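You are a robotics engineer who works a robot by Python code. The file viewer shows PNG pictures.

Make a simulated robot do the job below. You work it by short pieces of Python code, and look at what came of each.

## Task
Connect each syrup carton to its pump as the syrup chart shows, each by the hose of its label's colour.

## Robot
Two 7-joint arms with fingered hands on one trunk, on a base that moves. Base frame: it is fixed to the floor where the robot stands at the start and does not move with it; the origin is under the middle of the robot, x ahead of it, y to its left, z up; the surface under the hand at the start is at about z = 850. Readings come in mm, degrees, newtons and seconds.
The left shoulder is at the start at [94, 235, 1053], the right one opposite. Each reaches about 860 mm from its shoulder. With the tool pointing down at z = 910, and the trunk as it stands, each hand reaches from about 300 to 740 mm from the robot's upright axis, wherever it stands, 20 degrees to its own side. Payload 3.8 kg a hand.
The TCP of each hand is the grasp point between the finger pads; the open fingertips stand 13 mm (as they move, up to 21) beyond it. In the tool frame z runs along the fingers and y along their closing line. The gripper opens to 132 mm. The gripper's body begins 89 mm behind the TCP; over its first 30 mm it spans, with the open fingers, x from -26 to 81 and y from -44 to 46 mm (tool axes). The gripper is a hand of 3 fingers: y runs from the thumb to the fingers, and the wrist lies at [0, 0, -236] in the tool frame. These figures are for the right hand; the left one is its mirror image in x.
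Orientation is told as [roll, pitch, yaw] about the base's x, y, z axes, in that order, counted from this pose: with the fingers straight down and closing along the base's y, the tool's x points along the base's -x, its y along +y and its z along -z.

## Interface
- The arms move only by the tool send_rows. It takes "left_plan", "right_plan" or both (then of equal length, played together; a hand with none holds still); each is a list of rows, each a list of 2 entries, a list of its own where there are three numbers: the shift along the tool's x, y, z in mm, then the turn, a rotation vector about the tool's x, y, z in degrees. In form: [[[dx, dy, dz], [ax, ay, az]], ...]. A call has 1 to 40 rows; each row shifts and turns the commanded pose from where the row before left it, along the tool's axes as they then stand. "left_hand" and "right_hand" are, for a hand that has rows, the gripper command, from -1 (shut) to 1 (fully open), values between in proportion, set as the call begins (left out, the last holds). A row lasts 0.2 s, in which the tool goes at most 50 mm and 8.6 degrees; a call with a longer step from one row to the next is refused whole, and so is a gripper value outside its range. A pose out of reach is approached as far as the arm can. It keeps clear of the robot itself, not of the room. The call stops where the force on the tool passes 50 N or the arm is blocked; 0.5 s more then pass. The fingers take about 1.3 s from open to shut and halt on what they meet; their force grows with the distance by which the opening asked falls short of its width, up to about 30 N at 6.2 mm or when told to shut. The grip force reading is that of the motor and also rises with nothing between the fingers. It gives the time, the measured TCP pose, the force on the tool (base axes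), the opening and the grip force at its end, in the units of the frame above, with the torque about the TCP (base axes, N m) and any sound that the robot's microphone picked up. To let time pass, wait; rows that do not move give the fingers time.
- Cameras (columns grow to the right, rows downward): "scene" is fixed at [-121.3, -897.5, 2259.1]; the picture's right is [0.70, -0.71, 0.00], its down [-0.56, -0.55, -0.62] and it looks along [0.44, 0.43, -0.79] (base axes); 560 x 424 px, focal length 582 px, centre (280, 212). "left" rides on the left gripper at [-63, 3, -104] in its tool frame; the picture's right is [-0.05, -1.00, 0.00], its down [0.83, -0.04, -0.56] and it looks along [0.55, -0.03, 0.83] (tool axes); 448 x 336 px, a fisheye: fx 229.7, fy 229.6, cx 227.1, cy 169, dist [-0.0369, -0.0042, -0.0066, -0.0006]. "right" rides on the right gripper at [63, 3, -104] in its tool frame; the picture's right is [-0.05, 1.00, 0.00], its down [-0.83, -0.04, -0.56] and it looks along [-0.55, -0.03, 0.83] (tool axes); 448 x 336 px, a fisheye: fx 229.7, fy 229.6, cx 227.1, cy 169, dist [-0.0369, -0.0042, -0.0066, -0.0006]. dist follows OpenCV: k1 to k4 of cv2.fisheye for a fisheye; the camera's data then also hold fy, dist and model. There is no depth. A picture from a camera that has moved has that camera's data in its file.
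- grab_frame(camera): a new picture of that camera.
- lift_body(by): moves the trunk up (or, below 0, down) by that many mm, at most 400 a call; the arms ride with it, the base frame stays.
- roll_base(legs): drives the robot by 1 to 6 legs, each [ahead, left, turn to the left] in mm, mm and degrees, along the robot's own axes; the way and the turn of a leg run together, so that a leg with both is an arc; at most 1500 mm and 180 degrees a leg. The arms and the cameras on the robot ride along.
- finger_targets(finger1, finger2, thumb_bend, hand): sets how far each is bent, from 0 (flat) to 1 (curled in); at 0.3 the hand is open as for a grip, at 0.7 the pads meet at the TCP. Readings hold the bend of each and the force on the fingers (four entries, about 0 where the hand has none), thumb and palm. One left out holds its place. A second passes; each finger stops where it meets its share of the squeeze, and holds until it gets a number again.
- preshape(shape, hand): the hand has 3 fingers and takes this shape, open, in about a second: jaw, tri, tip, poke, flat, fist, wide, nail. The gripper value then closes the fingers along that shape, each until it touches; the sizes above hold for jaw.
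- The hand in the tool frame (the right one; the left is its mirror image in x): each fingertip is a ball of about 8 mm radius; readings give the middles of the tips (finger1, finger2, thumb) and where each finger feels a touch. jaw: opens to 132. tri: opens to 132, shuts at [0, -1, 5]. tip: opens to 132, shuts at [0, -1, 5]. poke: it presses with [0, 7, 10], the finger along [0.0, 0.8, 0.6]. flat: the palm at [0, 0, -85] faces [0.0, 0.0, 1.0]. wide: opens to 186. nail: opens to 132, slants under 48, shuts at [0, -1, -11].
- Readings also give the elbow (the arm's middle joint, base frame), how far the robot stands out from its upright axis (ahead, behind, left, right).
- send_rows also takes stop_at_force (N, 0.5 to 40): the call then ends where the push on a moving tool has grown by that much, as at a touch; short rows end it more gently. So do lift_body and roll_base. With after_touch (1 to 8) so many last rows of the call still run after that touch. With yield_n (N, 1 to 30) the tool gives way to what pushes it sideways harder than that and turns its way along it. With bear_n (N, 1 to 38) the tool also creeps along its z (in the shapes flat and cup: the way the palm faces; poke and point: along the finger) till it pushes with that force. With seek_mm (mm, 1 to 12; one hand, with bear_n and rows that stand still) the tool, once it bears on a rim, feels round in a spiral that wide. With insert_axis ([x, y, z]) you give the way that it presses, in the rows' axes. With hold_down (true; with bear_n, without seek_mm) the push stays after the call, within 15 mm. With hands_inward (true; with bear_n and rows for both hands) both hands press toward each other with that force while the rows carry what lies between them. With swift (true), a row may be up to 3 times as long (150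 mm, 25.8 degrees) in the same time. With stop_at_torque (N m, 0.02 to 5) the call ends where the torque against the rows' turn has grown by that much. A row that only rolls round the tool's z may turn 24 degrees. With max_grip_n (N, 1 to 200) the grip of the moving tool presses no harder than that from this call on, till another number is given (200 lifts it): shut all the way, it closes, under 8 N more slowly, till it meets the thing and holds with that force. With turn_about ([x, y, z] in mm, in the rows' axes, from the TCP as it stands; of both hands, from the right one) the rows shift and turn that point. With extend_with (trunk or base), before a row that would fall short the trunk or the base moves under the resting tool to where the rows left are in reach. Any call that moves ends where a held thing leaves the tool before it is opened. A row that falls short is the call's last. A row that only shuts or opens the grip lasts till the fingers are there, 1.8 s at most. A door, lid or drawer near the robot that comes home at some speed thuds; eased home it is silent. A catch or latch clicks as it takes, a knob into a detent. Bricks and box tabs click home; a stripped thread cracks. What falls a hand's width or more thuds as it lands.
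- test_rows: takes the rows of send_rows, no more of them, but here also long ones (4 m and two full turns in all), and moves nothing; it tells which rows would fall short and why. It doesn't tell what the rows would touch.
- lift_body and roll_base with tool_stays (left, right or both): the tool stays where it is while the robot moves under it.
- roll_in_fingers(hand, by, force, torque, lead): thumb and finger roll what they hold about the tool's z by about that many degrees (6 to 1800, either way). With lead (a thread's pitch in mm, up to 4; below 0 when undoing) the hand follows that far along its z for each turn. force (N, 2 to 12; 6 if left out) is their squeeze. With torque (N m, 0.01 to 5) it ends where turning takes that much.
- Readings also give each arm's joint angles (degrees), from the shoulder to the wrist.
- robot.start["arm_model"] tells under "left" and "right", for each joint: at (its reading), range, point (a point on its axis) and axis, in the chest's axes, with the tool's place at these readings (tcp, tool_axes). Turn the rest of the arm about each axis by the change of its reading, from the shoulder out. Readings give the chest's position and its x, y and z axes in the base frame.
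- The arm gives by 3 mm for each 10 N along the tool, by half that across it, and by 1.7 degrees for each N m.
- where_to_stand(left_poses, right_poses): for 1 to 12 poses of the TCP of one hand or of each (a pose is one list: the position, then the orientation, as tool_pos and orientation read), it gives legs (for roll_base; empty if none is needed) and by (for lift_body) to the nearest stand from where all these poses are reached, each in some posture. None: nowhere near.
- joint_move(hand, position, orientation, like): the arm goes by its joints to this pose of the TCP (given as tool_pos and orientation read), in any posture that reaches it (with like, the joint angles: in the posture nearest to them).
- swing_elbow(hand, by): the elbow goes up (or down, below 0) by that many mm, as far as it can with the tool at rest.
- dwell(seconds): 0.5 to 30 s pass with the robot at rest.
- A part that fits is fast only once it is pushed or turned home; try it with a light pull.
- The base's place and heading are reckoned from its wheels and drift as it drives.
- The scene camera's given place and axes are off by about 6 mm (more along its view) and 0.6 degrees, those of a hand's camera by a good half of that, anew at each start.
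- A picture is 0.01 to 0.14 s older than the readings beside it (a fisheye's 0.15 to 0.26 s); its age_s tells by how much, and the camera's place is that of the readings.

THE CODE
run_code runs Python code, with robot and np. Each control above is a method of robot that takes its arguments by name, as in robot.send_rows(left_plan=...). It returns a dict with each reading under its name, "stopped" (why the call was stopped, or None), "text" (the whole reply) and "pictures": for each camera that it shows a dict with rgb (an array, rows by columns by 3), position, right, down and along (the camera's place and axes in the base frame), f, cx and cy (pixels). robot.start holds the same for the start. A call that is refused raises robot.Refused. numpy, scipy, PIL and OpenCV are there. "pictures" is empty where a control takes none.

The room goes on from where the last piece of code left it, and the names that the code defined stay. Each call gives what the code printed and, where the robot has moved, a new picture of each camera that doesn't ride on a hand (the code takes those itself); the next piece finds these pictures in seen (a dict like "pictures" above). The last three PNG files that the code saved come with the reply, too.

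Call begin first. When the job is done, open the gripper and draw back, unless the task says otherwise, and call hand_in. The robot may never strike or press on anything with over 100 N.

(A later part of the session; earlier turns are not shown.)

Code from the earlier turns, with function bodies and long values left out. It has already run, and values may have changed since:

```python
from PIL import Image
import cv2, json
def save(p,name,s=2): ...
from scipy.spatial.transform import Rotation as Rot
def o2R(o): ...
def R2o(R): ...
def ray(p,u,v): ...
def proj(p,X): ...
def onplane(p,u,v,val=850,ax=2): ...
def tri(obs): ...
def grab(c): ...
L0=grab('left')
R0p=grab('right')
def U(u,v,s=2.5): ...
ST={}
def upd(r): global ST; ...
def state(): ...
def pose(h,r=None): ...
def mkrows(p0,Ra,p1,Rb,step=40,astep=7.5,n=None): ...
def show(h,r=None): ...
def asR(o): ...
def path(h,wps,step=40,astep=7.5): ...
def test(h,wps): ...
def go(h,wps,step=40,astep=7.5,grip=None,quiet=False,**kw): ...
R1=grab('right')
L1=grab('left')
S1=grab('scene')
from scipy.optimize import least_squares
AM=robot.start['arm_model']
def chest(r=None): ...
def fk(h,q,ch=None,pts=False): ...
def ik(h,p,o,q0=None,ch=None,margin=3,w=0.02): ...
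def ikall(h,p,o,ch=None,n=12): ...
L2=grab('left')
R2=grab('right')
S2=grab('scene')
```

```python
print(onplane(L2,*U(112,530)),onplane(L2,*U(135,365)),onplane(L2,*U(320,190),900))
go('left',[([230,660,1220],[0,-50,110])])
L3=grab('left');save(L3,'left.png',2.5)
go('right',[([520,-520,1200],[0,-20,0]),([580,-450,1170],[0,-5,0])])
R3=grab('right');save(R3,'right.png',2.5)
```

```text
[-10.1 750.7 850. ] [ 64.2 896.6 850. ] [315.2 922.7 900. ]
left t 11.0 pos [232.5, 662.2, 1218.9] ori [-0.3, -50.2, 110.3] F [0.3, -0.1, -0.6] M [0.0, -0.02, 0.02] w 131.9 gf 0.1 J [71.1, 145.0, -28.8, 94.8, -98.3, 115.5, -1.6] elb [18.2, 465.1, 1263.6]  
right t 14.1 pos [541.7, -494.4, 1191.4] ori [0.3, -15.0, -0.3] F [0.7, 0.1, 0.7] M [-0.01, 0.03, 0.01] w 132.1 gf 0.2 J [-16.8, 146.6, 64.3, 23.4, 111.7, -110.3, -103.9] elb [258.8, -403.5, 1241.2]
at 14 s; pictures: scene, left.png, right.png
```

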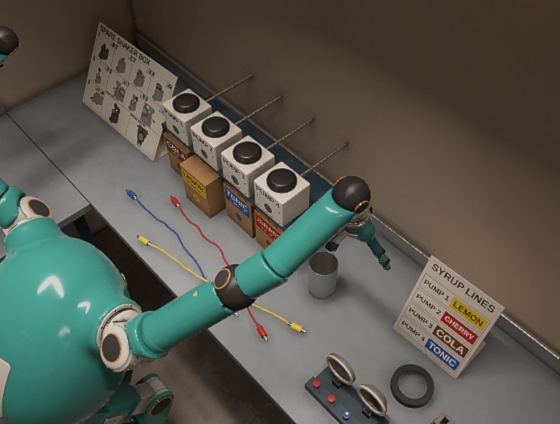

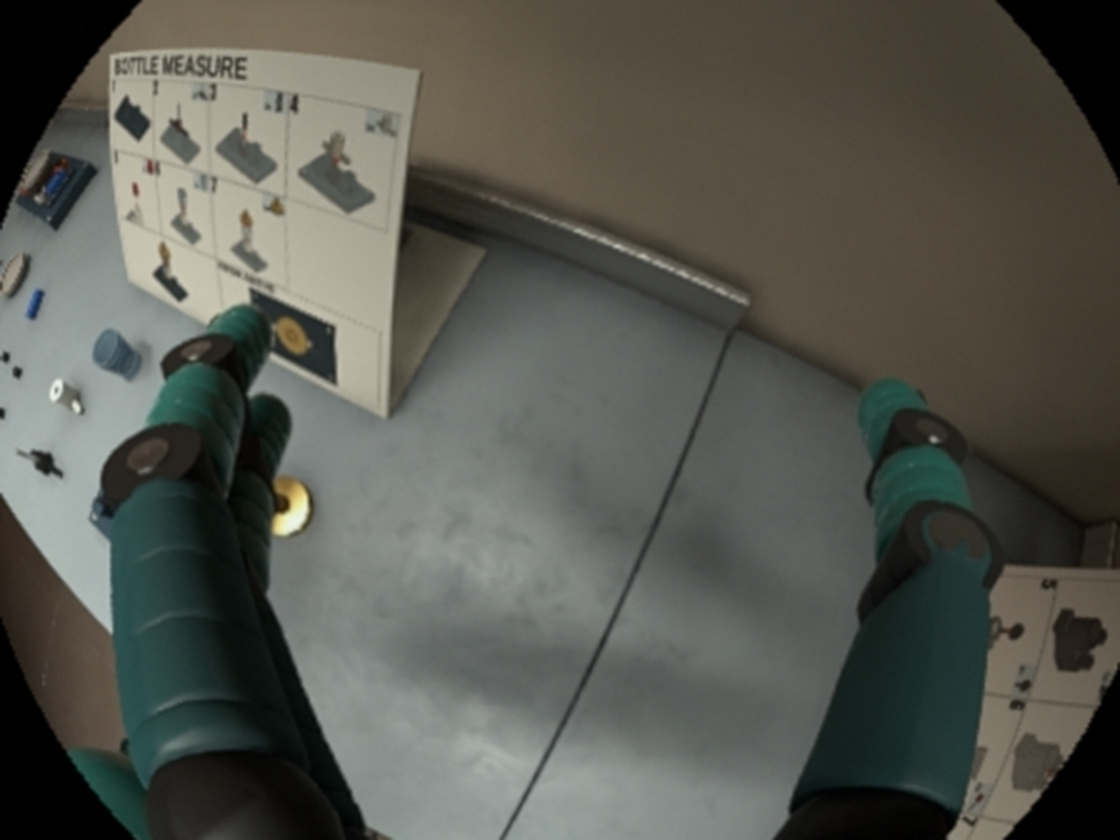

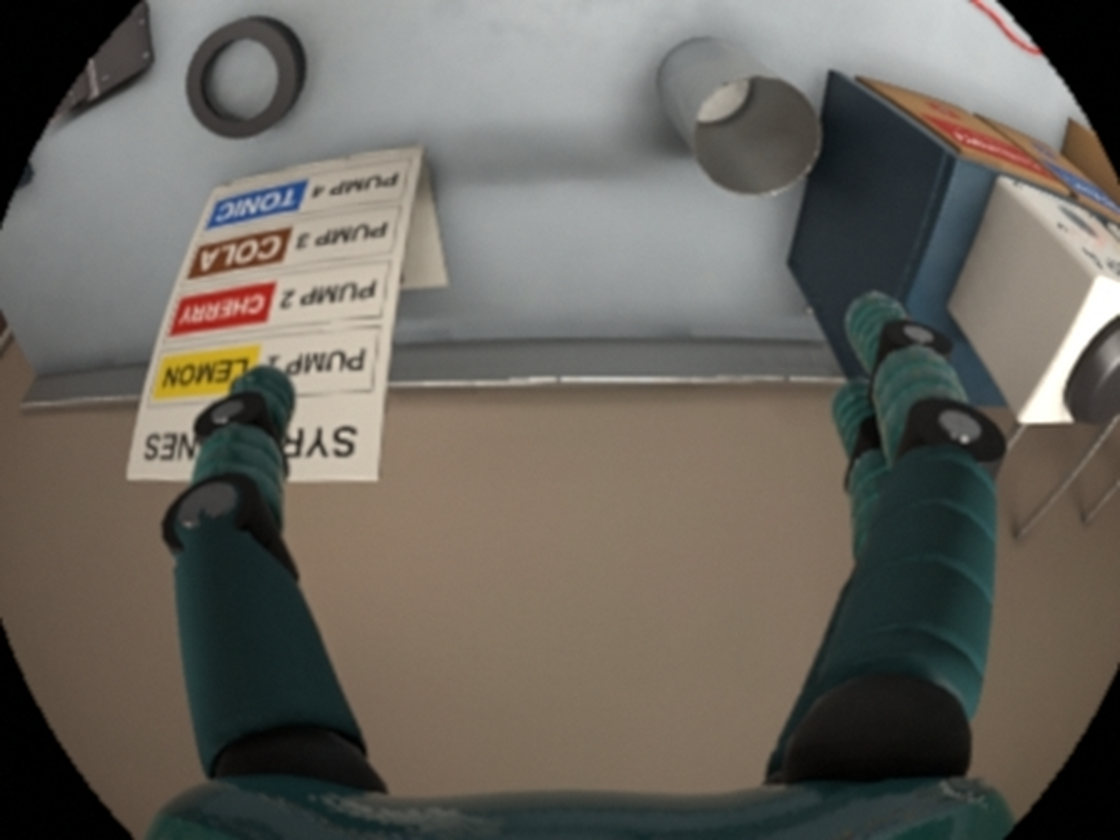

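```python
test('right',[([500,-540,1190],[0,-20,0]),([380,-650,1150],[0,-30,-60])])
test('right',[([500,-540,1190],[0,-20,0]),([380,-650,1150],[0,-30,-60]),([100,-750,1150],[0,-30,-100])])
```

```text
right hand would fall short: row 8 (row 8: joint 6 at its end (1 is at the shoulder); short by 9.0 mm and 3.0 degrees; another posture of the arm reaches the last pose; with extend_with the robot looks for a place from which the rows are in reach)
right fingertips at the last pose, as now bent (base frame): [[438.0, -608.0, 1140.0], [449.0, -626.0, 1152.0], [315.0, -692.0, 1147.0]]
right hand would fall short: row 8 (row 8: joint 6 at its end (1 is at the shoulder); short by 9.0 mm and 3.0 degrees; another posture of the arm reaches the last pose; with extend_with the robot looks for a place from which the rows are in reach)
right fingertips at the last pose, as now bent (base frame): [[173.0, -758.0, 1141.0], [170.0, -778.0, 1153.0], [25.0, -742.0, 1148.0]]
at 14 s; pictures: scene
```

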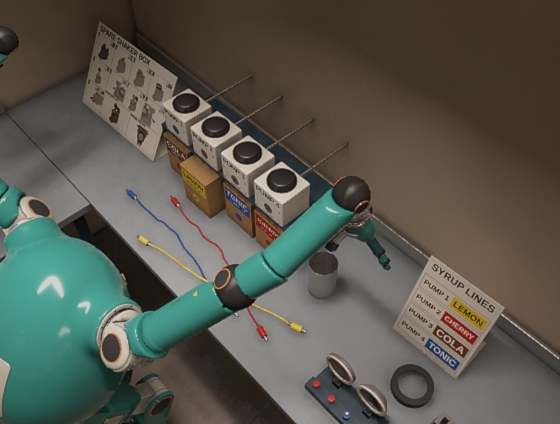

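```python
go('right',[([500,-540,1190],[0,-20,0]),([400,-680,1170],[0,-35,-60])])
go('right',[([100,-750,1170],[0,-40,-100])])
R4=grab('right');save(R4['rgb'][::-1,::-1],'right.png',2.5)
```

```text
right t 16.7 pos [398.5, -682.4, 1169.0] ori [-0.3, -35.2, -59.7] F [0.5, -0.1, 0.4] M [0.01, 0.04, 0.01] w 132.1 gf 0.0 J [14.0, 106.7, 62.9, 75.3, 60.8, -115.7, -49.4] elb [133.1, -541.9, 1138.8]  
right t 19.8 pos [100.3, -746.8, 1175.0] ori [-0.1, -39.6, -100.0] F [0.0, 0.0, -0.4] M [0.01, 0.03, 0.0] w 132.1 gf 0.0 J [-66.5, 68.6, 126.4, 92.3, 67.7, -115.1, -30.1] elb [-86.2, -511.3, 1166.3]
at 20 s; pictures: scene, right.png
```

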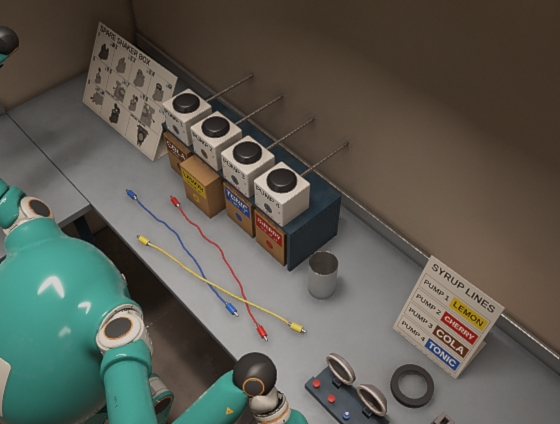

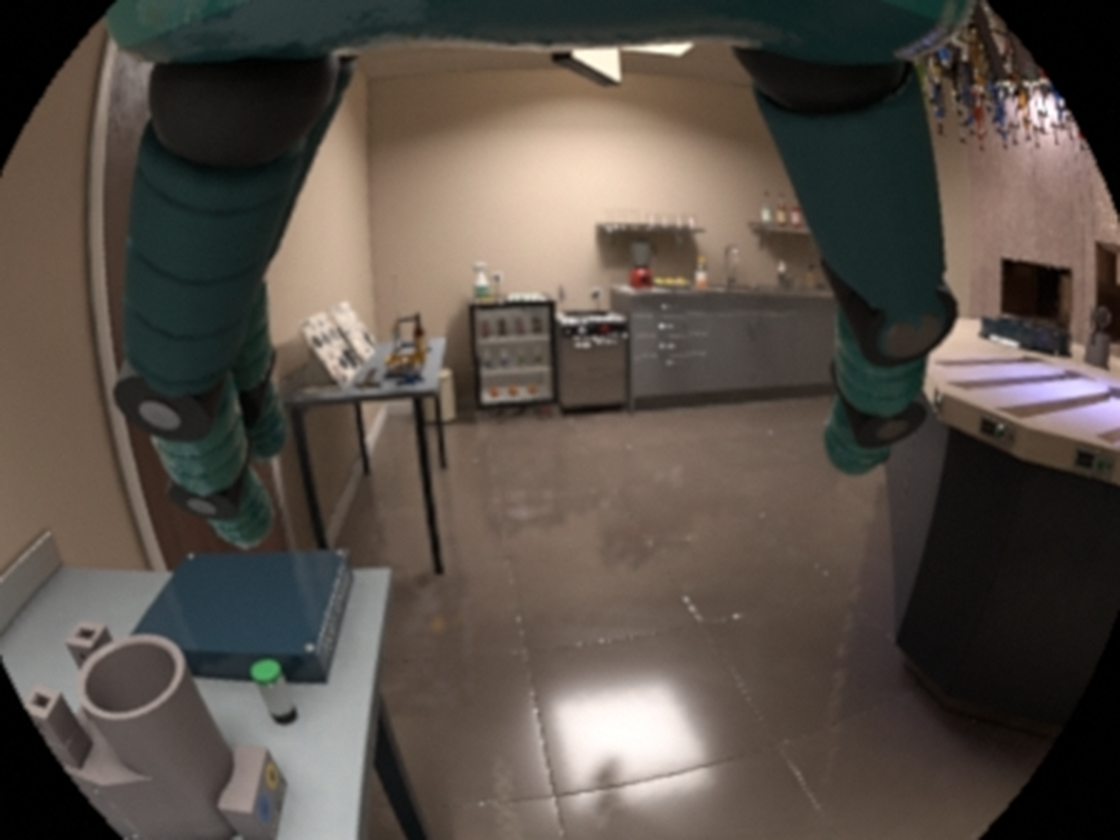

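```python
test('right',[([100,-650,1170],[0,-40,-150])])
test('right',[([50,-600,1000],[0,0,-100]),([50,-600,900],[0,20,-60])])
r=ikall('right',[50,-600,700],[0,-40,20])
```

```text
right hand would fall short: row 1, 2, 3, 4, 5, 6, 7 (row 1: joint 1, 6 at its end (1 is at the shoulder); short by 12.0 mm and 6.0 degrees; another posture of the arm reaches the last pose; with extend_with the robot looks for a place from which the rows are in reach)
right fingertips at the last pose, as now bent (base frame): [[142.0, -715.0, 1155.0], [126.0, -724.0, 1171.0], [60.0, -590.0, 1163.0]]
every row is in reach
right fingertips at the last pose, as now bent (base frame): [[107.0, -556.0, 895.0], [118.0, -576.0, 887.0], [-16.0, -641.0, 893.0]]
[-41.  27.  57.  93. -65.  73.  -0.] elb [-217. -391.  958.]
[  13.  106. -115.   94.   72.   83.  -91.] elb [  95. -560. 1094.]
[-60.  47.  34.  93. 152. -51. 157.] elb [-190. -451. 1080.]
[ -2. 107. -98.  94.  72.  81. -91.] elb [  91. -560. 1098.]
[ -29.  106.  -69.   94. -108.  -80.   90.] elb [  83. -559. 1104.]
[ -37.  106.  -61.   94. -109.  -79.   90.] elb [  80. -559. 1106.]
[-57.  43.  38.  93. -36.  54. -18.] elb [-200. -440. 1062.]
[ -16.  107.  -84.   94. -108.  -81.   90.] elb [  87. -559. 1101.]
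at 20 s; pictures: scene
```

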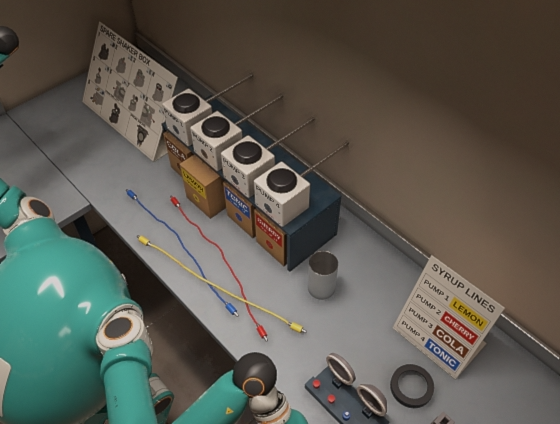

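```python
go('right',[([50,-650,1000],[0,0,-100])])
test('right',[([0,-620,900],[0,-30,-160])])
test('right',[([30,-600,850],[0,0,-40]),([50,-600,750],[0,-20,25])])
```

```text
right t 21.4 pos [48.3, -652.9, 996.0] ori [0.2, -0.5, -99.9] F [-1.0, -0.7, -0.1] M [0.0, 0.03, 0.01] w 132.1 gf 0.1 J [-55.9, 52.7, 102.7, 99.1, 100.3, -115.2, -23.5] elb [-159.5, -482.0, 1097.7]  
every row is in reach
right fingertips at the last pose, as now bent (base frame): [[34.0, -688.0, 890.0], [14.0, -695.0, 902.0], [-27.0, -551.0, 898.0]]
every row is in reach
right fingertips at the last pose, as now bent (base frame): [[10.0, -537.0, 742.0], [31.0, -527.0, 751.0], [83.0, -667.0, 747.0]]
at 21 s; pictures: scene
```

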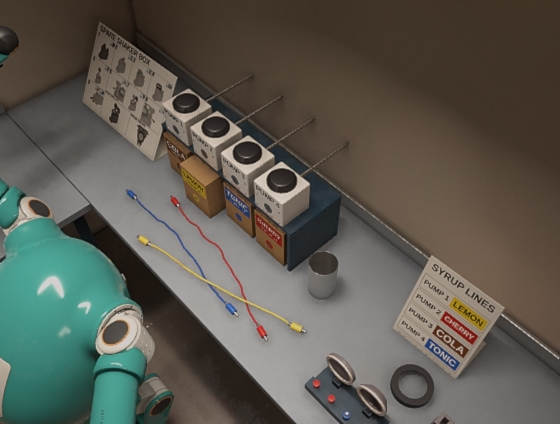

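```python
go('right',[([-30,-640,960],[0,-30,-170])])
R5=grab('right');save(R5['rgb'][::-1,::-1],'back.png',2.5)
go('right',[([30,-620,900],[0,-5,-100]),([30,-600,850],[0,0,-40]),([50,-600,750],[0,-20,25])])
R6=grab('right');save(R6['rgb'][::-1,::-1],'under.png',2.5)
```

```text
right t 23.8 pos [-21.4, -644.3, 962.7] ori [-1.8, -27.3, -162.9] F [0.3, 0.2, -0.1] M [0.01, -0.03, -0.02] w 132.1 gf 0.1 J [-65.8, 50.3, 91.8, 111.8, 87.3, -115.8, 41.8] elb [-168.5, -464.4, 1137.9]  
right t 29.9 pos [49.6, -597.4, 748.6] ori [0.1, -19.5, 25.3] F [-0.4, -0.2, 0.2] M [0.0, 0.04, -0.03] w 132.1 gf 0.1 J [-35.9, 27.3, 71.1, 109.5, 90.0, -91.4, -160.4] elb [-205.1, -397.9, 939.8]
at 30 s; pictures: scene, back.png, under.png
```

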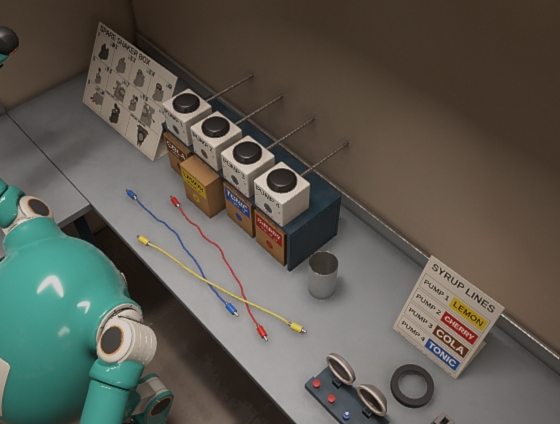

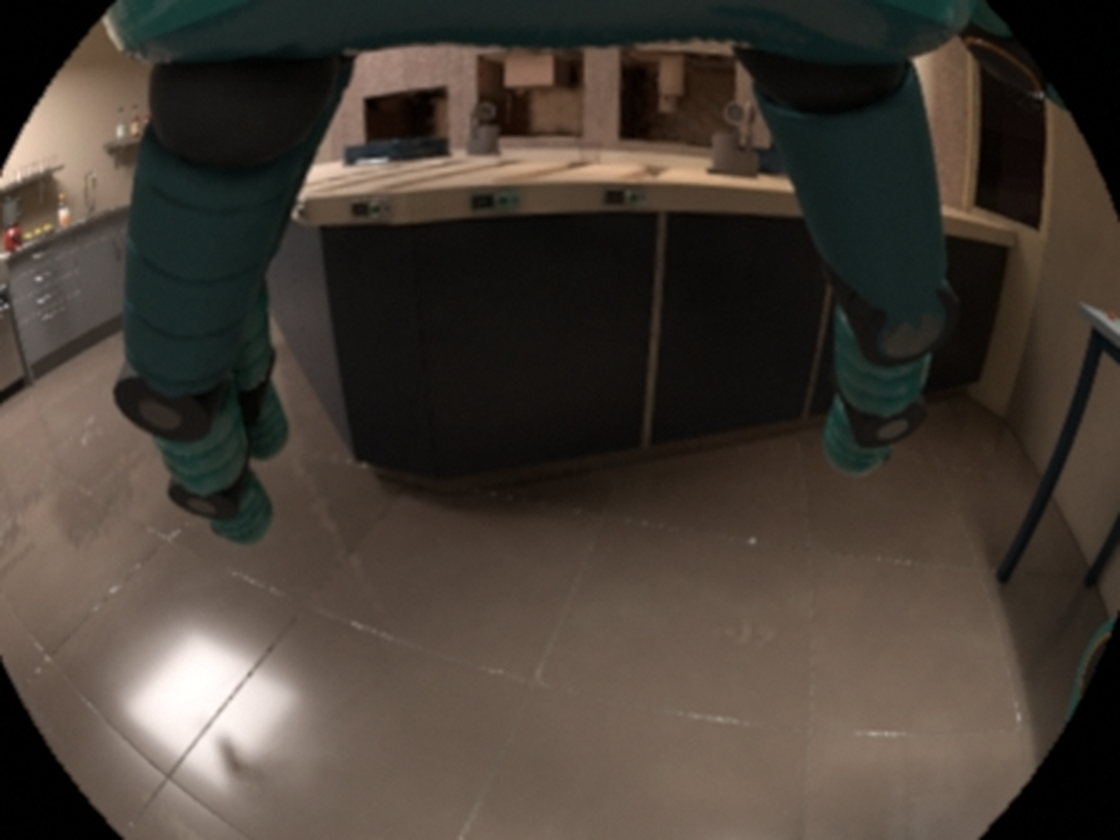

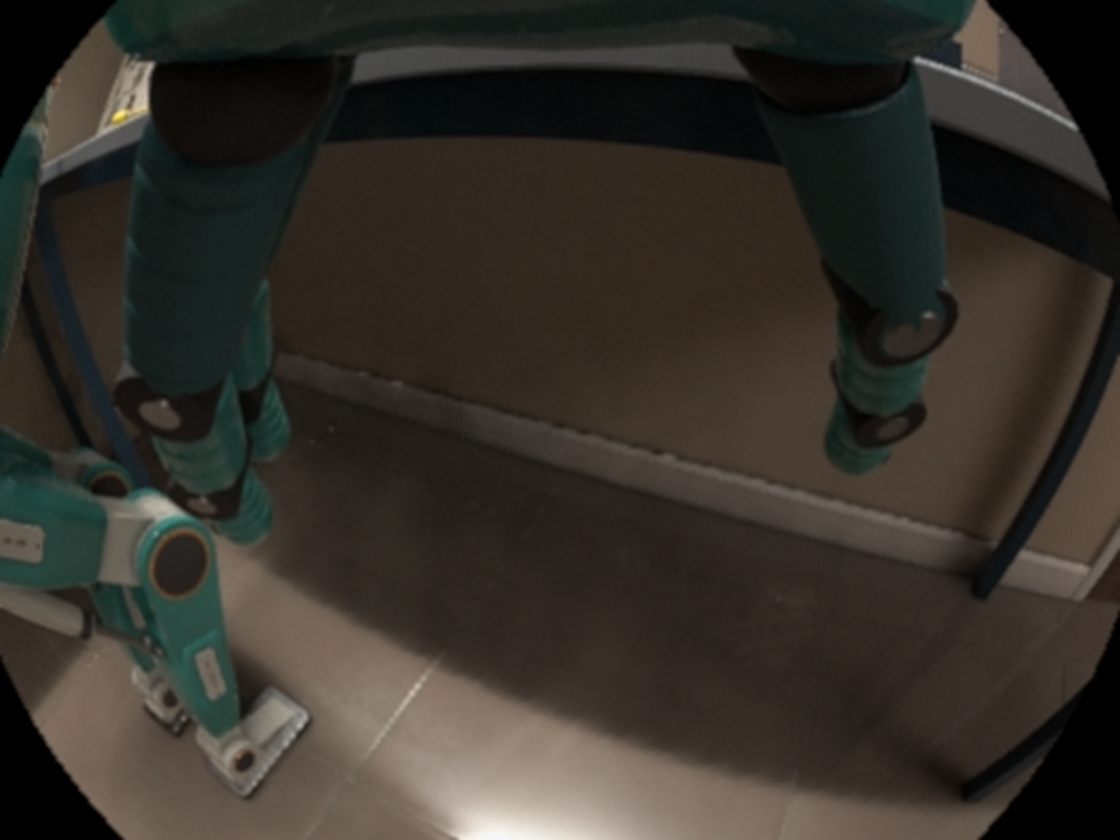

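```python
go('right',[([30,-620,900],[0,-5,-20]),([80,-620,1080],[0,-10,-50])])
print('cherry',tri([(R0p,*U(560,560)),(R1,*U(561,284)),(L1,*U(1098,309))]))
print('tonic',tri([(R0p,*U(815,550)),(R1,*U(786,287)),(L1,*U(1008,268))]))
print('lemon',tri([(R0p,*U(1030,471)),(R1,*U(990,260)),(L1,*U(839,289)),(L0,*U(772,20))]))
print('pump2',tri([(R1,*U(1025,528)),(L1,*U(1014,58))]))
print('pump4',onplane(R1,*U(572,581),560,0),onplane(R1,*U(572,581),550,0))
print('cola',onplane(L1,*U(594,183),555,0))
print('lemon corners',onplane(L1,*U(717,298)),onplane(L1,*U(882,324)),onplane(R1,*U(898,197)),onplane(R1,*U(1008,212)))
print('cola corners',onplane(L1,*U(490,213)),onplane(L1,*U(688,232)))
print('cherry corners',onplane(R1,*U(465,229)),onplane(R1,*U(655,226)),onplane(R1,*U(680,228)),onplane(R1,*U(842,238)))
```

```text
right t 32.8 pos [77.3, -622.1, 1081.6] ori [0.5, -9.8, -50.5] F [0.5, -0.7, -0.1] M [0.01, -0.03, 0.01] w 132.1 gf 0.0 J [-67.1, 51.3, 117.1, 102.2, 110.7, -110.7, -67.1] elb [-167.0, -461.2, 1156.8]  
cherry (array([ 540.1, -204.2,  903.3]), [2.4, 2.8, 4.6])
tonic (array([547.2, -72.4, 902.9]), [2.9, 2.9, 5.1])
lemon (array([513.4,  76.2, 897.3]), [3.7, 2.2, 2.1, 3.1])
pump2 (array([ 559.9,   63. , 1065. ]), [5.2, 5.2])
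pump4 [ 560.  -204.4 1057.9] [ 550.  -204.1 1059.8]
cola [555.  215.2 912.2]
lemon corners [518.  134.4 850. ] [513.5  13.6 850. ] [508.8  14.6 850. ] [504.1 120.4 850. ]
cola corners [566.8 275.3 850. ] [561.2 151.5 850. ]
cherry corners [ 538.5 -263.1  850. ] [ 545.2 -146.   850. ] [ 547.1 -130.   850. ] [551.7 -14.9 850. ]
at 33 s; pictures: scene
```

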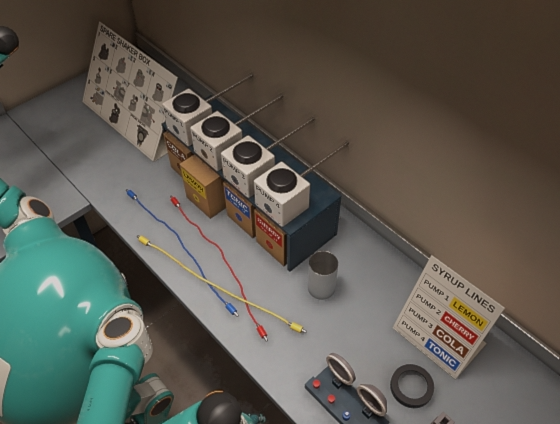

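```python
qR=np.array([105.5,70.5,-36.4,122.6,112.1,-115.2,-7.5]);qL=np.array([110.9,60.6,-42.4,116.2,-71.9,115.2,-4.3])
qLf=qL.copy();qLf[4]=108;qLf[5]=-115;qLf[6]=-4
print(chest())
def rep(h,name,p,o,q0,ch=None):
    q,e=ik(h,np.array(p,float),o,q0,ch,margin=2);print(h,name,np.round(q),'err %.1f'%e,'elb',np.round(fk(h,q,ch,True)[2][3]))
T=20
for n,p,o in [('yelR',[424,-427,858],[0,-T,-62]),('blueR',[340,-258,858],[0,-T,-95]),('redR',[350,-367,858],[0,-T,-100]),('yelL',[313,92,858],[0,-T,100]),('blueL',[399,272,858],[0,-T,90]),('redL',[476,145,858],[0,-T,80]),
  ('cherry',[518,-204,900],[0,-T,-3]),('tonic',[525,-72,900],[0,-T,-3]),('lemon',[490,76,900],[0,-T,-3]),('p4',[526,-204,1060],[0,-T,-3]),('p2',[538,63,1060],[0,-T,-3]),('p1',[545,197,1060],[0,-T,-3])]:
    rep('right',n,p,o,qR)
    rep('left',n,p,o2R(o)@np.diag([-1,-1,1.]),qLf)
```

```text
(array([  47.1,   -0.6, 1049.3]), array([[ 0.9,  0. ,  0.5],
       [ 0. ,  1. , -0. ],
       [-0.5,  0. ,  0.9]]))
right yelR [ 83. 109. -55. 129.  82. -85.  20.] err 0.0 elb [ 158. -542. 1133.]
left yelR [141. -21. -90.  28. 109. -60. -74.] err 27.4 elb [ 275.  -35. 1087.]
right blueR [  98.   75.  -57.  141.   98. -113.   94.] err 0.0 elb [ 313. -474. 1061.]
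left blueR [117.   8. -65.  89.  81. -81. -80.] err 0.0 elb [ 394.  113. 1028.]
right redR [  84.   99.  -49.  138.   93. -104.   72.] err 0.0 elb [ 201. -537. 1104.]
left redR [ 126.  -13.  -64.   50.   85.  -77. -102.] err 0.0 elb [ 327.    8. 1051.]
right yelL [103.  31. -57. 124.  83. -89. -78.] err 0.0 elb [ 410. -260.  989.]
left yelL [ 117.   43.  -72.  129.  105. -107.  124.] err 0.0 elb [ 411.  300. 1075.]
right blueL [118.   6. -64.  76.  81. -80. -86.] err 0.0 elb [ 390. -104. 1033.]
left blueL [  97.   76.  -57.  131.   91. -113.   77.] err 0.0 elb [ 309.  476. 1060.]
right redL [110.  26. -61.  91.  80. -83. -84.] err 0.0 elb [ 416. -223. 1017.]
left redL [ 110.   52.  -68.  110.   86. -113.   71.] err 0.0 elb [ 394.  356. 1058.]
right cherry [ 95.  72. -45. 122.  77. -98. -18.] err 0.0 elb [ 322. -465. 1046.]
left cherry [128.   7. -69.  65.  73. -93.  -9.] err 0.0 elb [ 384.   93. 1089.]
right tonic [ 107.   50.  -56.  112.   73. -103.   -6.] err 0.0 elb [ 396. -353. 1046.]
left tonic [118.  29. -64.  94.  72. -99.  -6.] err 0.0 elb [ 418.  225. 1067.]
right lemon [ 118.   27.  -64.   98.   72. -104.    6.] err 0.0 elb [ 417. -213. 1063.]
left lemon [ 106.   53.  -54.  121.   75. -103.   -6.] err 0.0 elb [ 388.  369. 1046.]
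right p4 [ 116.   69.  -43.  106.   90. -113.  -24.] err 0.0 elb [ 341. -432. 1125.]
left p4 [ 146.    5.  -64.   43.   82. -101.  -23.] err 0.0 elb [ 342.   63. 1183.]
right p2 [ 135.   29.  -58.   77.   82. -109.  -11.] err 0.0 elb [ 399. -201. 1164.]
left p2 [ 126.   49.  -51.   96.   86. -111.  -19.] err 0.0 elb [ 394.  323. 1141.]
right p1 [ 148.    1.  -65.   33.   81. -101.  -25.] err 0.1 elb [ 330.  -47. 1182.]
left p1 [ 116.   68.  -43.  102.   89. -111.  -33.] err 0.0 elb [ 347.  425. 1122.]
at 33 s; pictures: none, as the robot has not moved
```

```python
q,e=ik('right',np.array([200,-620,1100.]),[0,-20,-60],[83,109,-55,129,82,-85,20]);print(q,e)
qa=np.array(ST['right_joint angles'])
for s in np.linspace(0,1,7):
    p,R,P=fk('right',qa+(q-qa)*s,pts=True);print(p,P[3])
try:
    upd(robot.joint_move(hand='right',position=[200,-620,1100],orientation=[0,-20,-60],like=q.tolist()));show('right')
except robot.Refused as ex: print(ex)
```

```text
[ 113.7  144.   -56.5  100.    99.9 -112.   -43.8] 37.101522726782896
[  77.9 -622.8 1082.1] [-164.4 -458.8 1155.2]
[ 207.  -587.9  946.3] [ -73.1 -539.3 1046.4]
[ 330.7 -509.5  917.3] [  54.4 -566.6 1023. ]
[ 401.  -464.8  959.8] [ 140.5 -556.7 1079.6]
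[ 412.1 -485.7 1041.8] [ 140.8 -534.4 1162.6]
[ 349.2 -556.7 1117.3] [  63.8 -518.6 1204.3]
[ 233.4 -631.4 1102.2] [ -36.5 -511.9 1159.5]
it found no way there; nothing moved
at 33 s; pictures: scene
```

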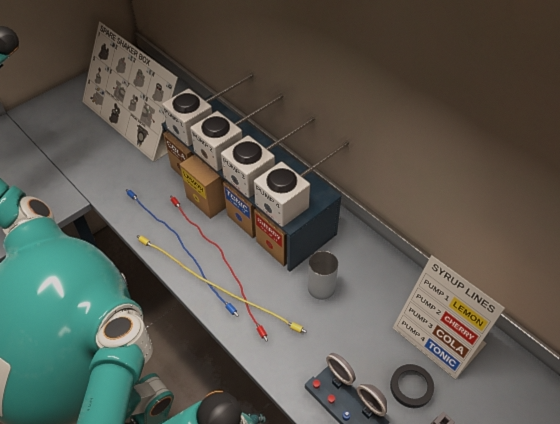

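```python
m=AM['right'];a1,a2,a3=[np.array(m['axis'][i]) for i in range(3)]
for q2 in range(60,147,5):
    b=Rot.from_rotvec(a2*np.radians(q2-m['at'][1])).apply(a3);print(q2,round(b@a1,3),end='; ')
print()
for p,o in [([300,-620,1080],[0,-30,-50]),([250,-680,1080],[0,-30,-60]),([380,-560,1080],[0,-25,-30])]:
    print(p,o)
    for q0 in [[-50,90,100,100,90,-100,-40],[0,107,50,100,90,-100,-40],[50,107,0,100,90,-100,-40],[90,107,-40,100,90,-100,-40]]:
        rep('right','',p,o,q0)
```

```text
60 0.68; 65 0.741; 70 0.797; 75 0.846; 80 0.889; 85 0.926; 90 0.955; 95 0.977; 100 0.992; 105 0.999; 110 0.999; 115 0.991; 120 0.975; 125 0.952; 130 0.922; 135 0.884; 140 0.84; 145 0.79; 
[300, -620, 1080] [0, -30, -50]
right  [ -47.   80.  111.  109.   86. -105.  -40.] err 0.0 elb [ -21. -550. 1114.]
right  [ -33.   83.  104.  109.   82. -113.  -41.] err 0.0 elb [   3. -560. 1086.]
right  [117. 145. -63. 112.  95. -95. -44.] err 0.0 elb [ -42. -514. 1148.]
right  [117. 145. -63. 112.  95. -95. -44.] err 0.0 elb [ -42. -514. 1148.]
[250, -680, 1080] [0, -30, -60]
right  [ -50.   75.  111.  104.   83. -105.  -43.] err 0.0 elb [ -51. -541. 1113.]
right  [ -37.   77.  107.  103.   77. -113.  -44.] err 0.0 elb [ -28. -553. 1082.]
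right  [ 135.  145.  -71.  106.   81. -107.  -47.] err 0.1 elb [ -36. -528. 1097.]
right  [ 135.  145.  -71.  106.   81. -107.  -47.] err 0.0 elb [ -36. -528. 1097.]
[380, -560, 1080] [0, -25, -30]
right  [ -45.   93.  108.  103.   93. -103.  -50.] err 0.0 elb [  48. -556. 1130.]
right  [ -14.   94.   86.  103.   88. -113.  -50.] err 0.0 elb [  79. -563. 1093.]
right  [ 87. 141. -46. 106. 113. -80. -58.] err 0.0 elb [   4. -496. 1220.]
right  [105. 134. -53. 107. 105. -90. -54.] err 0.0 elb [  18. -524. 1178.]
at 33 s; pictures: none, as the robot has not moved
```

```python
for p,o in [([450,-520,1100],[0,-25,-30]),([430,-480,1100],[0,-25,-30]),([400,-450,1100],[0,-30,-30]),([420,-420,1100],[0,-30,-20])]:
    print(p,o)
    for q0 in [[-50,90,100,100,90,-100,-40],[0,107,50,100,90,-100,-40],[50,107,0,100,90,-100,-40],[90,107,-40,100,90,-100,-40]]:
        rep('right','',p,o,q0)
test('right',[([300,-620,1100],[0,-30,-50]),([430,-480,1100],[0,-25,-30])])
```

```text
[450, -520, 1100] [0, -25, -30]
right  [ -44.  107.  108.   94.   90. -105.  -45.] err 0.0 elb [ 124. -542. 1150.]
right  [   8.  107.   60.   95.   90. -108.  -45.] err 0.0 elb [ 135. -545. 1136.]
right  [  40.  103.   32.   96.   87. -113.  -45.] err 0.0 elb [ 150. -547. 1119.]
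right  [  96.  117.  -36.  100.   98. -100.  -45.] err 0.0 elb [ 112. -537. 1168.]
[430, -480, 1100] [0, -25, -30]
right  [ -42.  107.  109.  103.   93. -108.  -37.] err 0.0 elb [ 121. -543. 1150.]
right  [   9.  106.   62.  103.   93. -111.  -37.] err 0.0 elb [ 134. -545. 1135.]
right  [  24.  105.   48.  104.   93. -113.  -36.] err 0.1 elb [ 139. -546. 1129.]
right  [  98.  118.  -34.  108.  101. -102.  -38.] err 0.0 elb [ 104. -537. 1171.]
[400, -450, 1100] [0, -30, -30]
right  [ -41.  103.  112.  115.   94. -108.  -28.] err 0.0 elb [ 100. -548. 1145.]
right  [  -2.  103.   77.  115.   93. -113.  -28.] err 0.0 elb [ 119. -551. 1126.]
right  [  -1.  103.   77.  115.   93. -113.  -28.] err 0.1 elb [ 119. -551. 1125.]
right  [102. 125. -36. 120. 103. -97. -31.] err 0.0 elb [  66. -532. 1178.]
[420, -420, 1100] [0, -30, -20]
right  [ -40.  105.  111.  115.   96. -103.  -34.] err 0.0 elb [ 114. -545. 1149.]
right  [  11.  105.   64.  115.   97. -108.  -34.] err 0.0 elb [ 131. -547. 1132.]
right  [  42.  102.   37.  116.   95. -113.  -33.] err 0.0 elb [ 151. -548. 1115.]
right  [101. 121. -33. 120. 104. -96. -36.] err 0.0 elb [  90. -536. 1173.]
every row is in reach
right fingertips at the last pose, as now bent (base frame): [[459.0, -410.0, 1089.0], [478.0, -421.0, 1099.0], [394.0, -545.0, 1096.0]]
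at 33 s; pictures: scene
```

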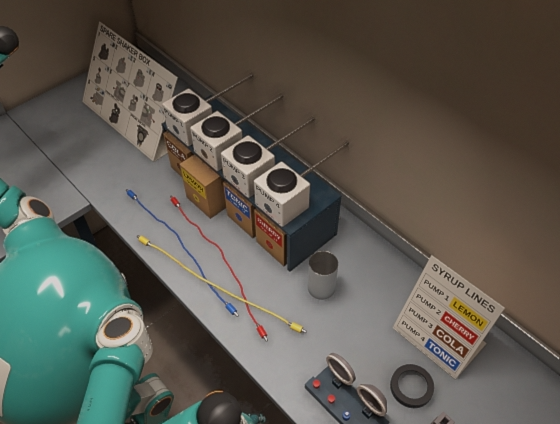

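```python
go('right',[([300,-620,1120],[0,-30,-50]),([440,-490,1110],[0,-25,-30])])
q,e=ik('right',np.array([440,-490,1110.]),[0,-25,-30],[90,107,-30,100,95,-100,-40]);print(q,e)
qa=np.array(ST['right_joint angles'])
for s in np.linspace(0,1,5):
    p,R,P=fk('right',qa+(q-qa)*s,pts=True);print(p,P[3])
try:
    upd(robot.joint_move(hand='right',position=[440,-490,1110],orientation=[0,-25,-30],like=q.tolist()));show('right')
except robot.Refused as ex: print(ex)
```

```text
right t 35.5 pos [441.4, -486.3, 1108.8] ori [-0.5, -25.3, -29.5] F [-0.4, 0.0, -0.1] M [0.02, 0.02, 0.02] w 132.1 gf 0.0 J [-50.4, 108.5, 117.8, 99.0, 91.1, -108.0, -39.3] elb [131.7, -538.6, 1153.4]  
[  92.8  116.   -28.   103.3   98.9 -103.8  -40. ] 0.0016496509346303292
[ 441.  -487.  1108.8] [ 129.9 -539.3 1154.5]
[ 451.1 -469.3 1100.5] [ 140.9 -536.3 1154.1]
[ 455.8 -464.3 1104. ] [ 143.6 -532.5 1162.9]
[ 451.5 -474.3 1111.3] [ 134.1 -531.9 1171.1]
[ 440. -490. 1110.] [ 117.3 -536.5 1168.2]
right t 40.7 pos [440.2, -489.9, 1111.0] ori [0.0, -25.1, -30.0] F [0.1, 0.2, 0.1] M [0.01, -0.02, 0.01] w 132.1 gf 0.0 J [89.2, 116.9, -25.1, 102.9, 99.6, -102.9, -40.5] elb [115.2, -534.6, 1171.2]
at 41 s; pictures: scene
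```

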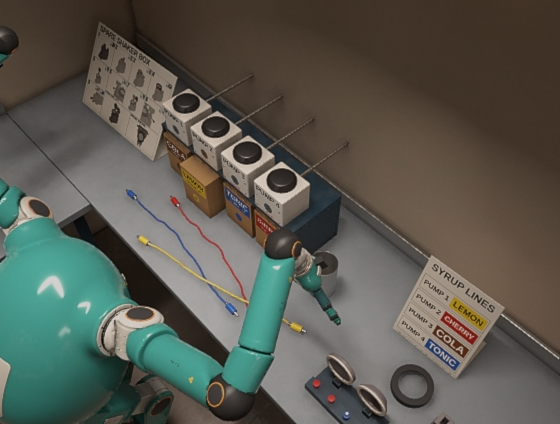

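```python
print(onplane(S2,*U(443,192),330,1),onplane(S2,*U(248,55),760,1))
print('wall pipes',tri([(S2,*U(868,358)),(R3,*U(1018,535))]))
print('pump4 top corner',tri([(S2,*U(774,462)),(R3,*U(1020,422))]))
print('rack back corner',onplane(S2,*U(840,590)),onplane(R3,*U(790,265)))
test('left',[([370,580,1220],[0,-50,60]),([500,400,1270],[0,-60,20]),([790,330,1280],[0,-65,5])])
```

```text
[ 674.5  330.  1105.8] [ 681.6  760.  1092.2]
wall pipes (array([ 736.7, -247.3, 1168.7]), [36.4, 36.4])
pump4 top corner (array([ 621. , -274.9, 1137.6]), [2.9, 2.9])
rack back corner [ 715.3 -306.4  850. ] [ 730.7 -294.8  850. ]
left hand would fall short: row 20, 21 (row 20: joint 2 at its end (1 is at the shoulder); short by 33.0 mm and 2.0 degrees; another posture of the arm reaches the last pose; with extend_with the robot looks for a place from which the rows are in reach)
left fingertips at the last pose, as now bent (base frame): [[792.0, 404.0, 1290.0], [782.0, 403.0, 1269.0], [799.0, 255.0, 1280.0]]
at 41 s; pictures: scene
```

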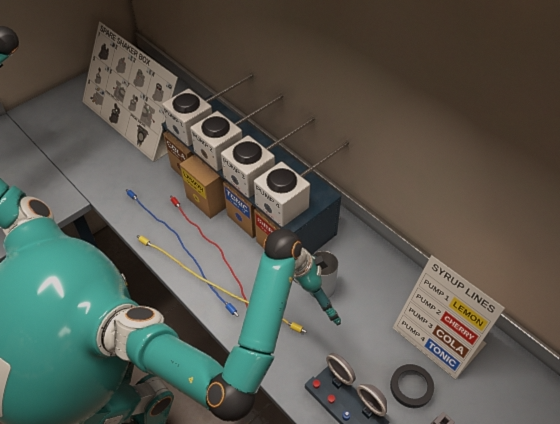

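```python
print(onplane(R3,*U(600,338)),onplane(R3,*U(820,345)),onplane(L3,*U(1085,530)))
test('left',[([370,580,1220],[0,-55,60]),([520,400,1240],[0,-65,20]),([760,320,1250],[0,-72,5])])
```

```text
[ 813.4 -472.8  850. ] [ 830.8 -238.8  850. ] [904.9 894.  850. ]
every row is in reach
left fingertips at the last pose, as now bent (base frame): [[761.0, 394.0, 1261.0], [754.0, 393.0, 1238.0], [769.0, 245.0, 1250.0]]
at 41 s; pictures: scene
```

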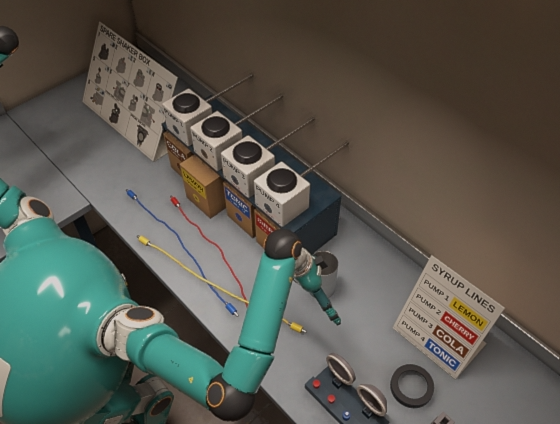

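```python
go('left',[([370,580,1220],[0,-55,60]),([520,400,1240],[0,-65,20]),([760,320,1250],[0,-70,5])])
L4=grab('left');save(L4,'left.png',2.5)
```

```text
left t 45.5 pos [756.7, 324.0, 1251.4] ori [-0.7, -69.9, 5.7] F [-0.7, -0.9, 0.7] M [0.02, 0.02, 0.01] w 131.9 gf 0.1 J [-26.1, 146.8, 78.3, 62.0, -101.7, 49.5, -50.0] elb [275.2, 406.1, 1223.6]
at 45 s; pictures: scene, left.png
```

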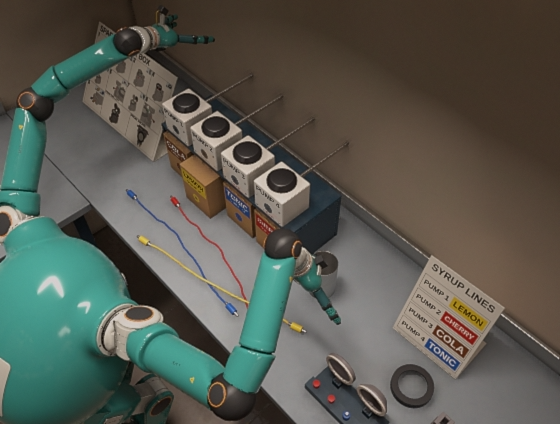

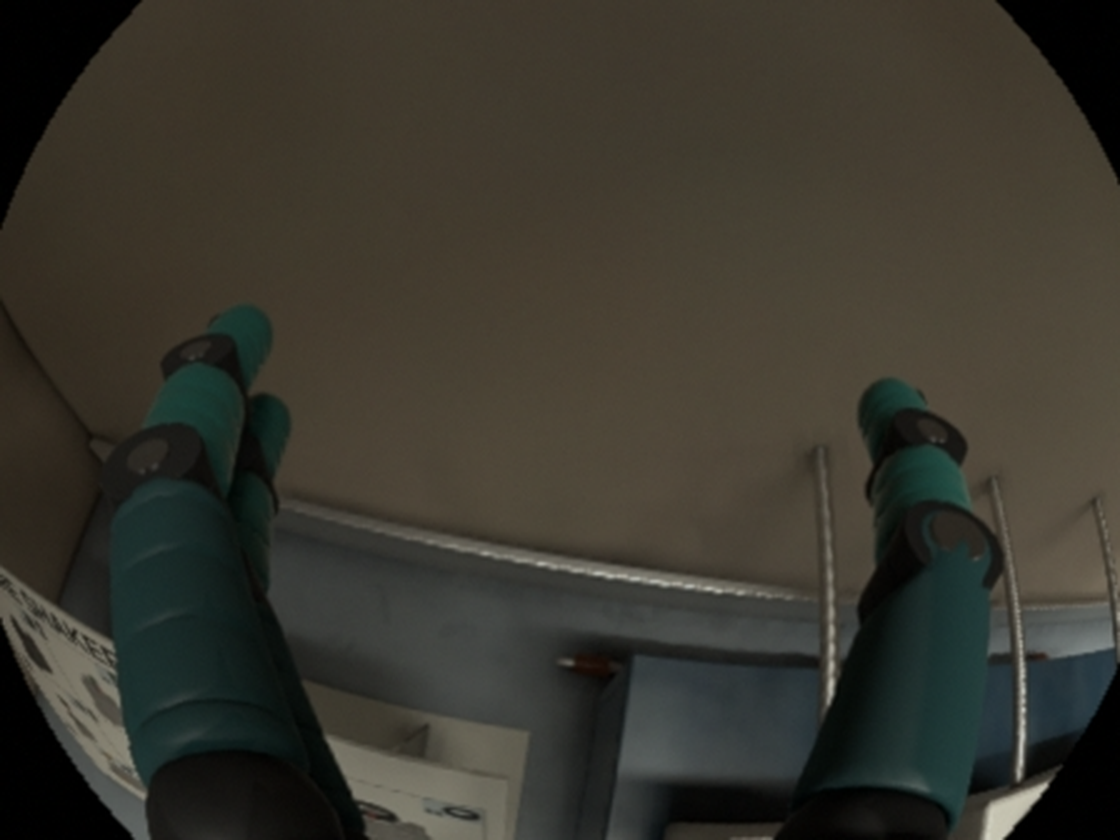

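```python
def crop(p,u,v,w,h,s,name=None,gain=1.0,marks=()):
    a=p['rgb'];u0=int(round(u-w/2));v0=int(round(v-h/2))
    u0=max(0,min(a.shape[1]-w,u0));v0=max(0,min(a.shape[0]-h,v0))
    c=np.clip(a[v0:v0+h,u0:u0+w].astype(float)*gain,0,255).astype(np.uint8)
    c=cv2.resize(c,None,fx=s,fy=s,interpolation=cv2.INTER_CUBIC)
    for x in range((u0//10+1)*10,u0+w,10):
        X=int((x-u0+.5)*s);cv2.line(c,(X,0),(X,8),(255,255,0),1)
        if s>=5 or x%20==0: cv2.putText(c,str(x),(X-14,22),cv2.FONT_HERSHEY_SIMPLEX,.45,(255,255,0),1)
    for y in range((v0//10+1)*10,v0+h,10):
        Y=int((y-v0+.5)*s);cv2.line(c,(0,Y),(8,Y),(255,255,0),1)
        if s>=5 or y%20==0: cv2.putText(c,str(y),(10,Y+5),cv2.FONT_HERSHEY_SIMPLEX,.45,(255,255,0),1)
    for mk in marks:
        cv2.drawMarker(c,(int((mk[0]-u0+.5)*s),int((mk[1]-v0+.5)*s)),(0,255,0),cv2.MARKER_CROSS,12,1)
    if name: Image.fromarray(c).save(name)
    print('crop origin',u0,v0,'scale',s)
    return c
def C(u0,v0,s,X,Y): return (u0+(X+.5)/s-.5, v0+(Y+.5)/s-.5)
crop(L4,320,280,256,110,5,'c1.png',1.8)
print('plug',onplane(L4,*U(590,667),858),'tip',onplane(L4,*U(560,662),858),'other',onplane(L4,*U(1035,657),858))
print('poster base corner',onplane(L4,*U(528,732)),'rack top corner',onplane(L4,*U(632,657),1010),'poster top',onplane(L4,*U(508,778),1105))
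for o in [[0,-55,5],[0,-60,-20],[20,-60,0]]:
    test('left',[([770,380,1220],o)])
print(robot.where_to_stand(left_poses=[[790,320,860,0,0,0]])['text'])
```

```text
crop origin 192 225 scale 5
plug [787.8 287.2 858. ] tip [789.4 313.1 858. ] other [ 780.5 -248.2  858. ]
poster base corner [724.3 332.6 850. ] rack top corner [ 763.7  273.  1010. ] poster top [ 681.6  331.8 1105. ]
left hand would fall short: row 1, 2 (row 1: joint 2 at its end (1 is at the shoulder); short by 26.0 mm and 6.0 degrees; another posture of the arm reaches the last pose; with extend_with the robot looks for a place from which the rows are in reach)
left fingertips at the last pose, as now bent (base frame): [[774.0, 451.0, 1227.0], [760.0, 450.0, 1207.0], [779.0, 302.0, 1217.0]]
left hand would fall short: row 3, 4 (row 3: joint 2 at its end (1 is at the shoulder); short by 8.0 mm and 3.0 degrees; another posture of the arm reaches the last pose; with extend_with the robot looks for a place from which the rows are in reach)
left fingertips at the last pose, as now bent (base frame): [[804.0, 443.0, 1228.0], [793.0, 447.0, 1207.0], [747.0, 305.0, 1218.0]]
left hand would fall short: row 1, 2, 3 (row 1: joint 2 at its end (1 is at the shoulder); short by 18.0 mm and 5.0 degrees; another posture of the arm reaches the last pose; with extend_with the robot looks for a place from which the rows are in reach)
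left fingertips at the last pose, as now bent (base frame): [[758.0, 448.0, 1241.0], [746.0, 448.0, 1220.0], [795.0, 307.0, 1205.0]]
legs: [[150.0, 75.0, 0.0], [0.0, 0.0, -30.0]]
by: 100.0
at 45 s; pictures: scene, c1.png
```

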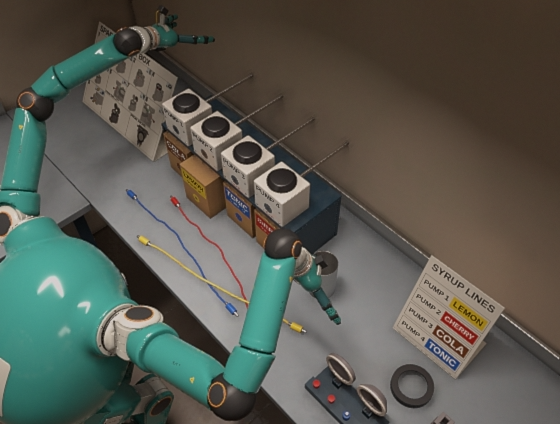

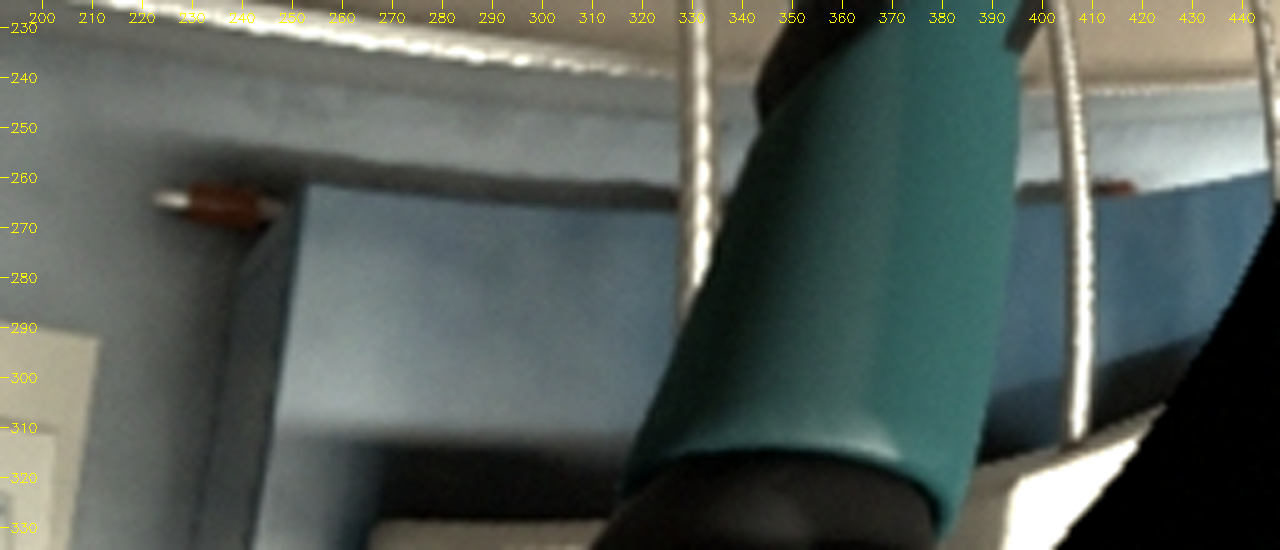

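```python
test('left',[([770,130,1250],[0,-70,-15])])
test('left',[([760,50,1240],[0,-70,-25])])
```

```text
left hand would fall short: row 1, 2, 3, 4, 5 (row 1: joint 2 at its end (1 is at the shoulder); short by 33.0 mm and 3.0 degrees; another posture of the arm reaches the last pose; with extend_with the robot looks for a place from which the rows are in reach)
left fingertips at the last pose, as now bent (base frame): [[797.0, 196.0, 1259.0], [789.0, 198.0, 1236.0], [754.0, 53.0, 1248.0]]
left hand would fall short: row 1, 2, 3, 4, 5, 6, 7 (row 1: joint 2 at its end (1 is at the shoulder); short by 30.0 mm and 3.0 degrees; another posture of the arm reaches the last pose; with extend_with the robot looks for a place from which the rows are in reach)
left fingertips at the last pose, as now bent (base frame): [[799.0, 110.0, 1249.0], [792.0, 113.0, 1226.0], [732.0, -23.0, 1238.0]]
at 45 s; pictures: scene
```

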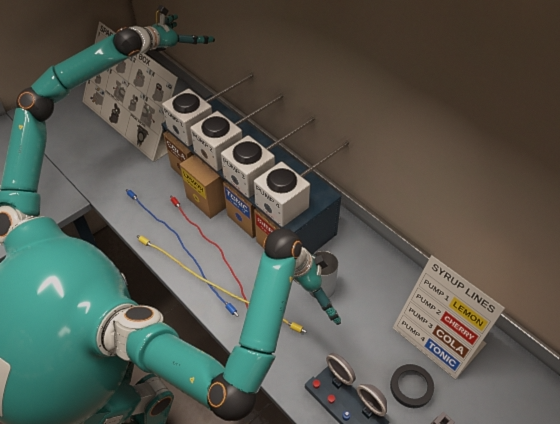

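```python
go('left',[([560,420,1250],[0,-65,20]),([430,490,1170],[0,-40,30])])
for q0 in [[-50,90,100,100,-90,100,-40],[0,107,50,100,-90,100,-40],[90,107,-40,100,-90,100,-40],[90,107,-40,100,90,-100,-40]]:
    rep('left','',[430,490,1150],[0,-35,30],q0)
```

```text
left t 48.1 pos [426.9, 489.3, 1169.5] ori [0.2, -40.3, 29.7] F [0.1, 0.0, -0.6] M [0.03, 0.06, -0.01] w 131.9 gf 0.0 J [-1.0, 106.4, 81.9, 105.6, -96.4, 111.7, -38.9] elb [125.7, 545.1, 1142.9]  
left  [-39. 106. 114. 104. -93. 109. -39.] err 0.0 elb [ 117.  542. 1151.]
left  [ 13. 106.  66. 104. -93. 113. -39.] err 0.0 elb [ 132.  543. 1138.]
left  [101. 120. -30. 108. -85. 102. -39.] err 0.0 elb [  94.  535. 1173.]
left  [ 168.  108.  -97.  130.   81. -113. -170.] err 125.0 elb [ 151.  533. 1169.]
at 48 s; pictures: scene
```

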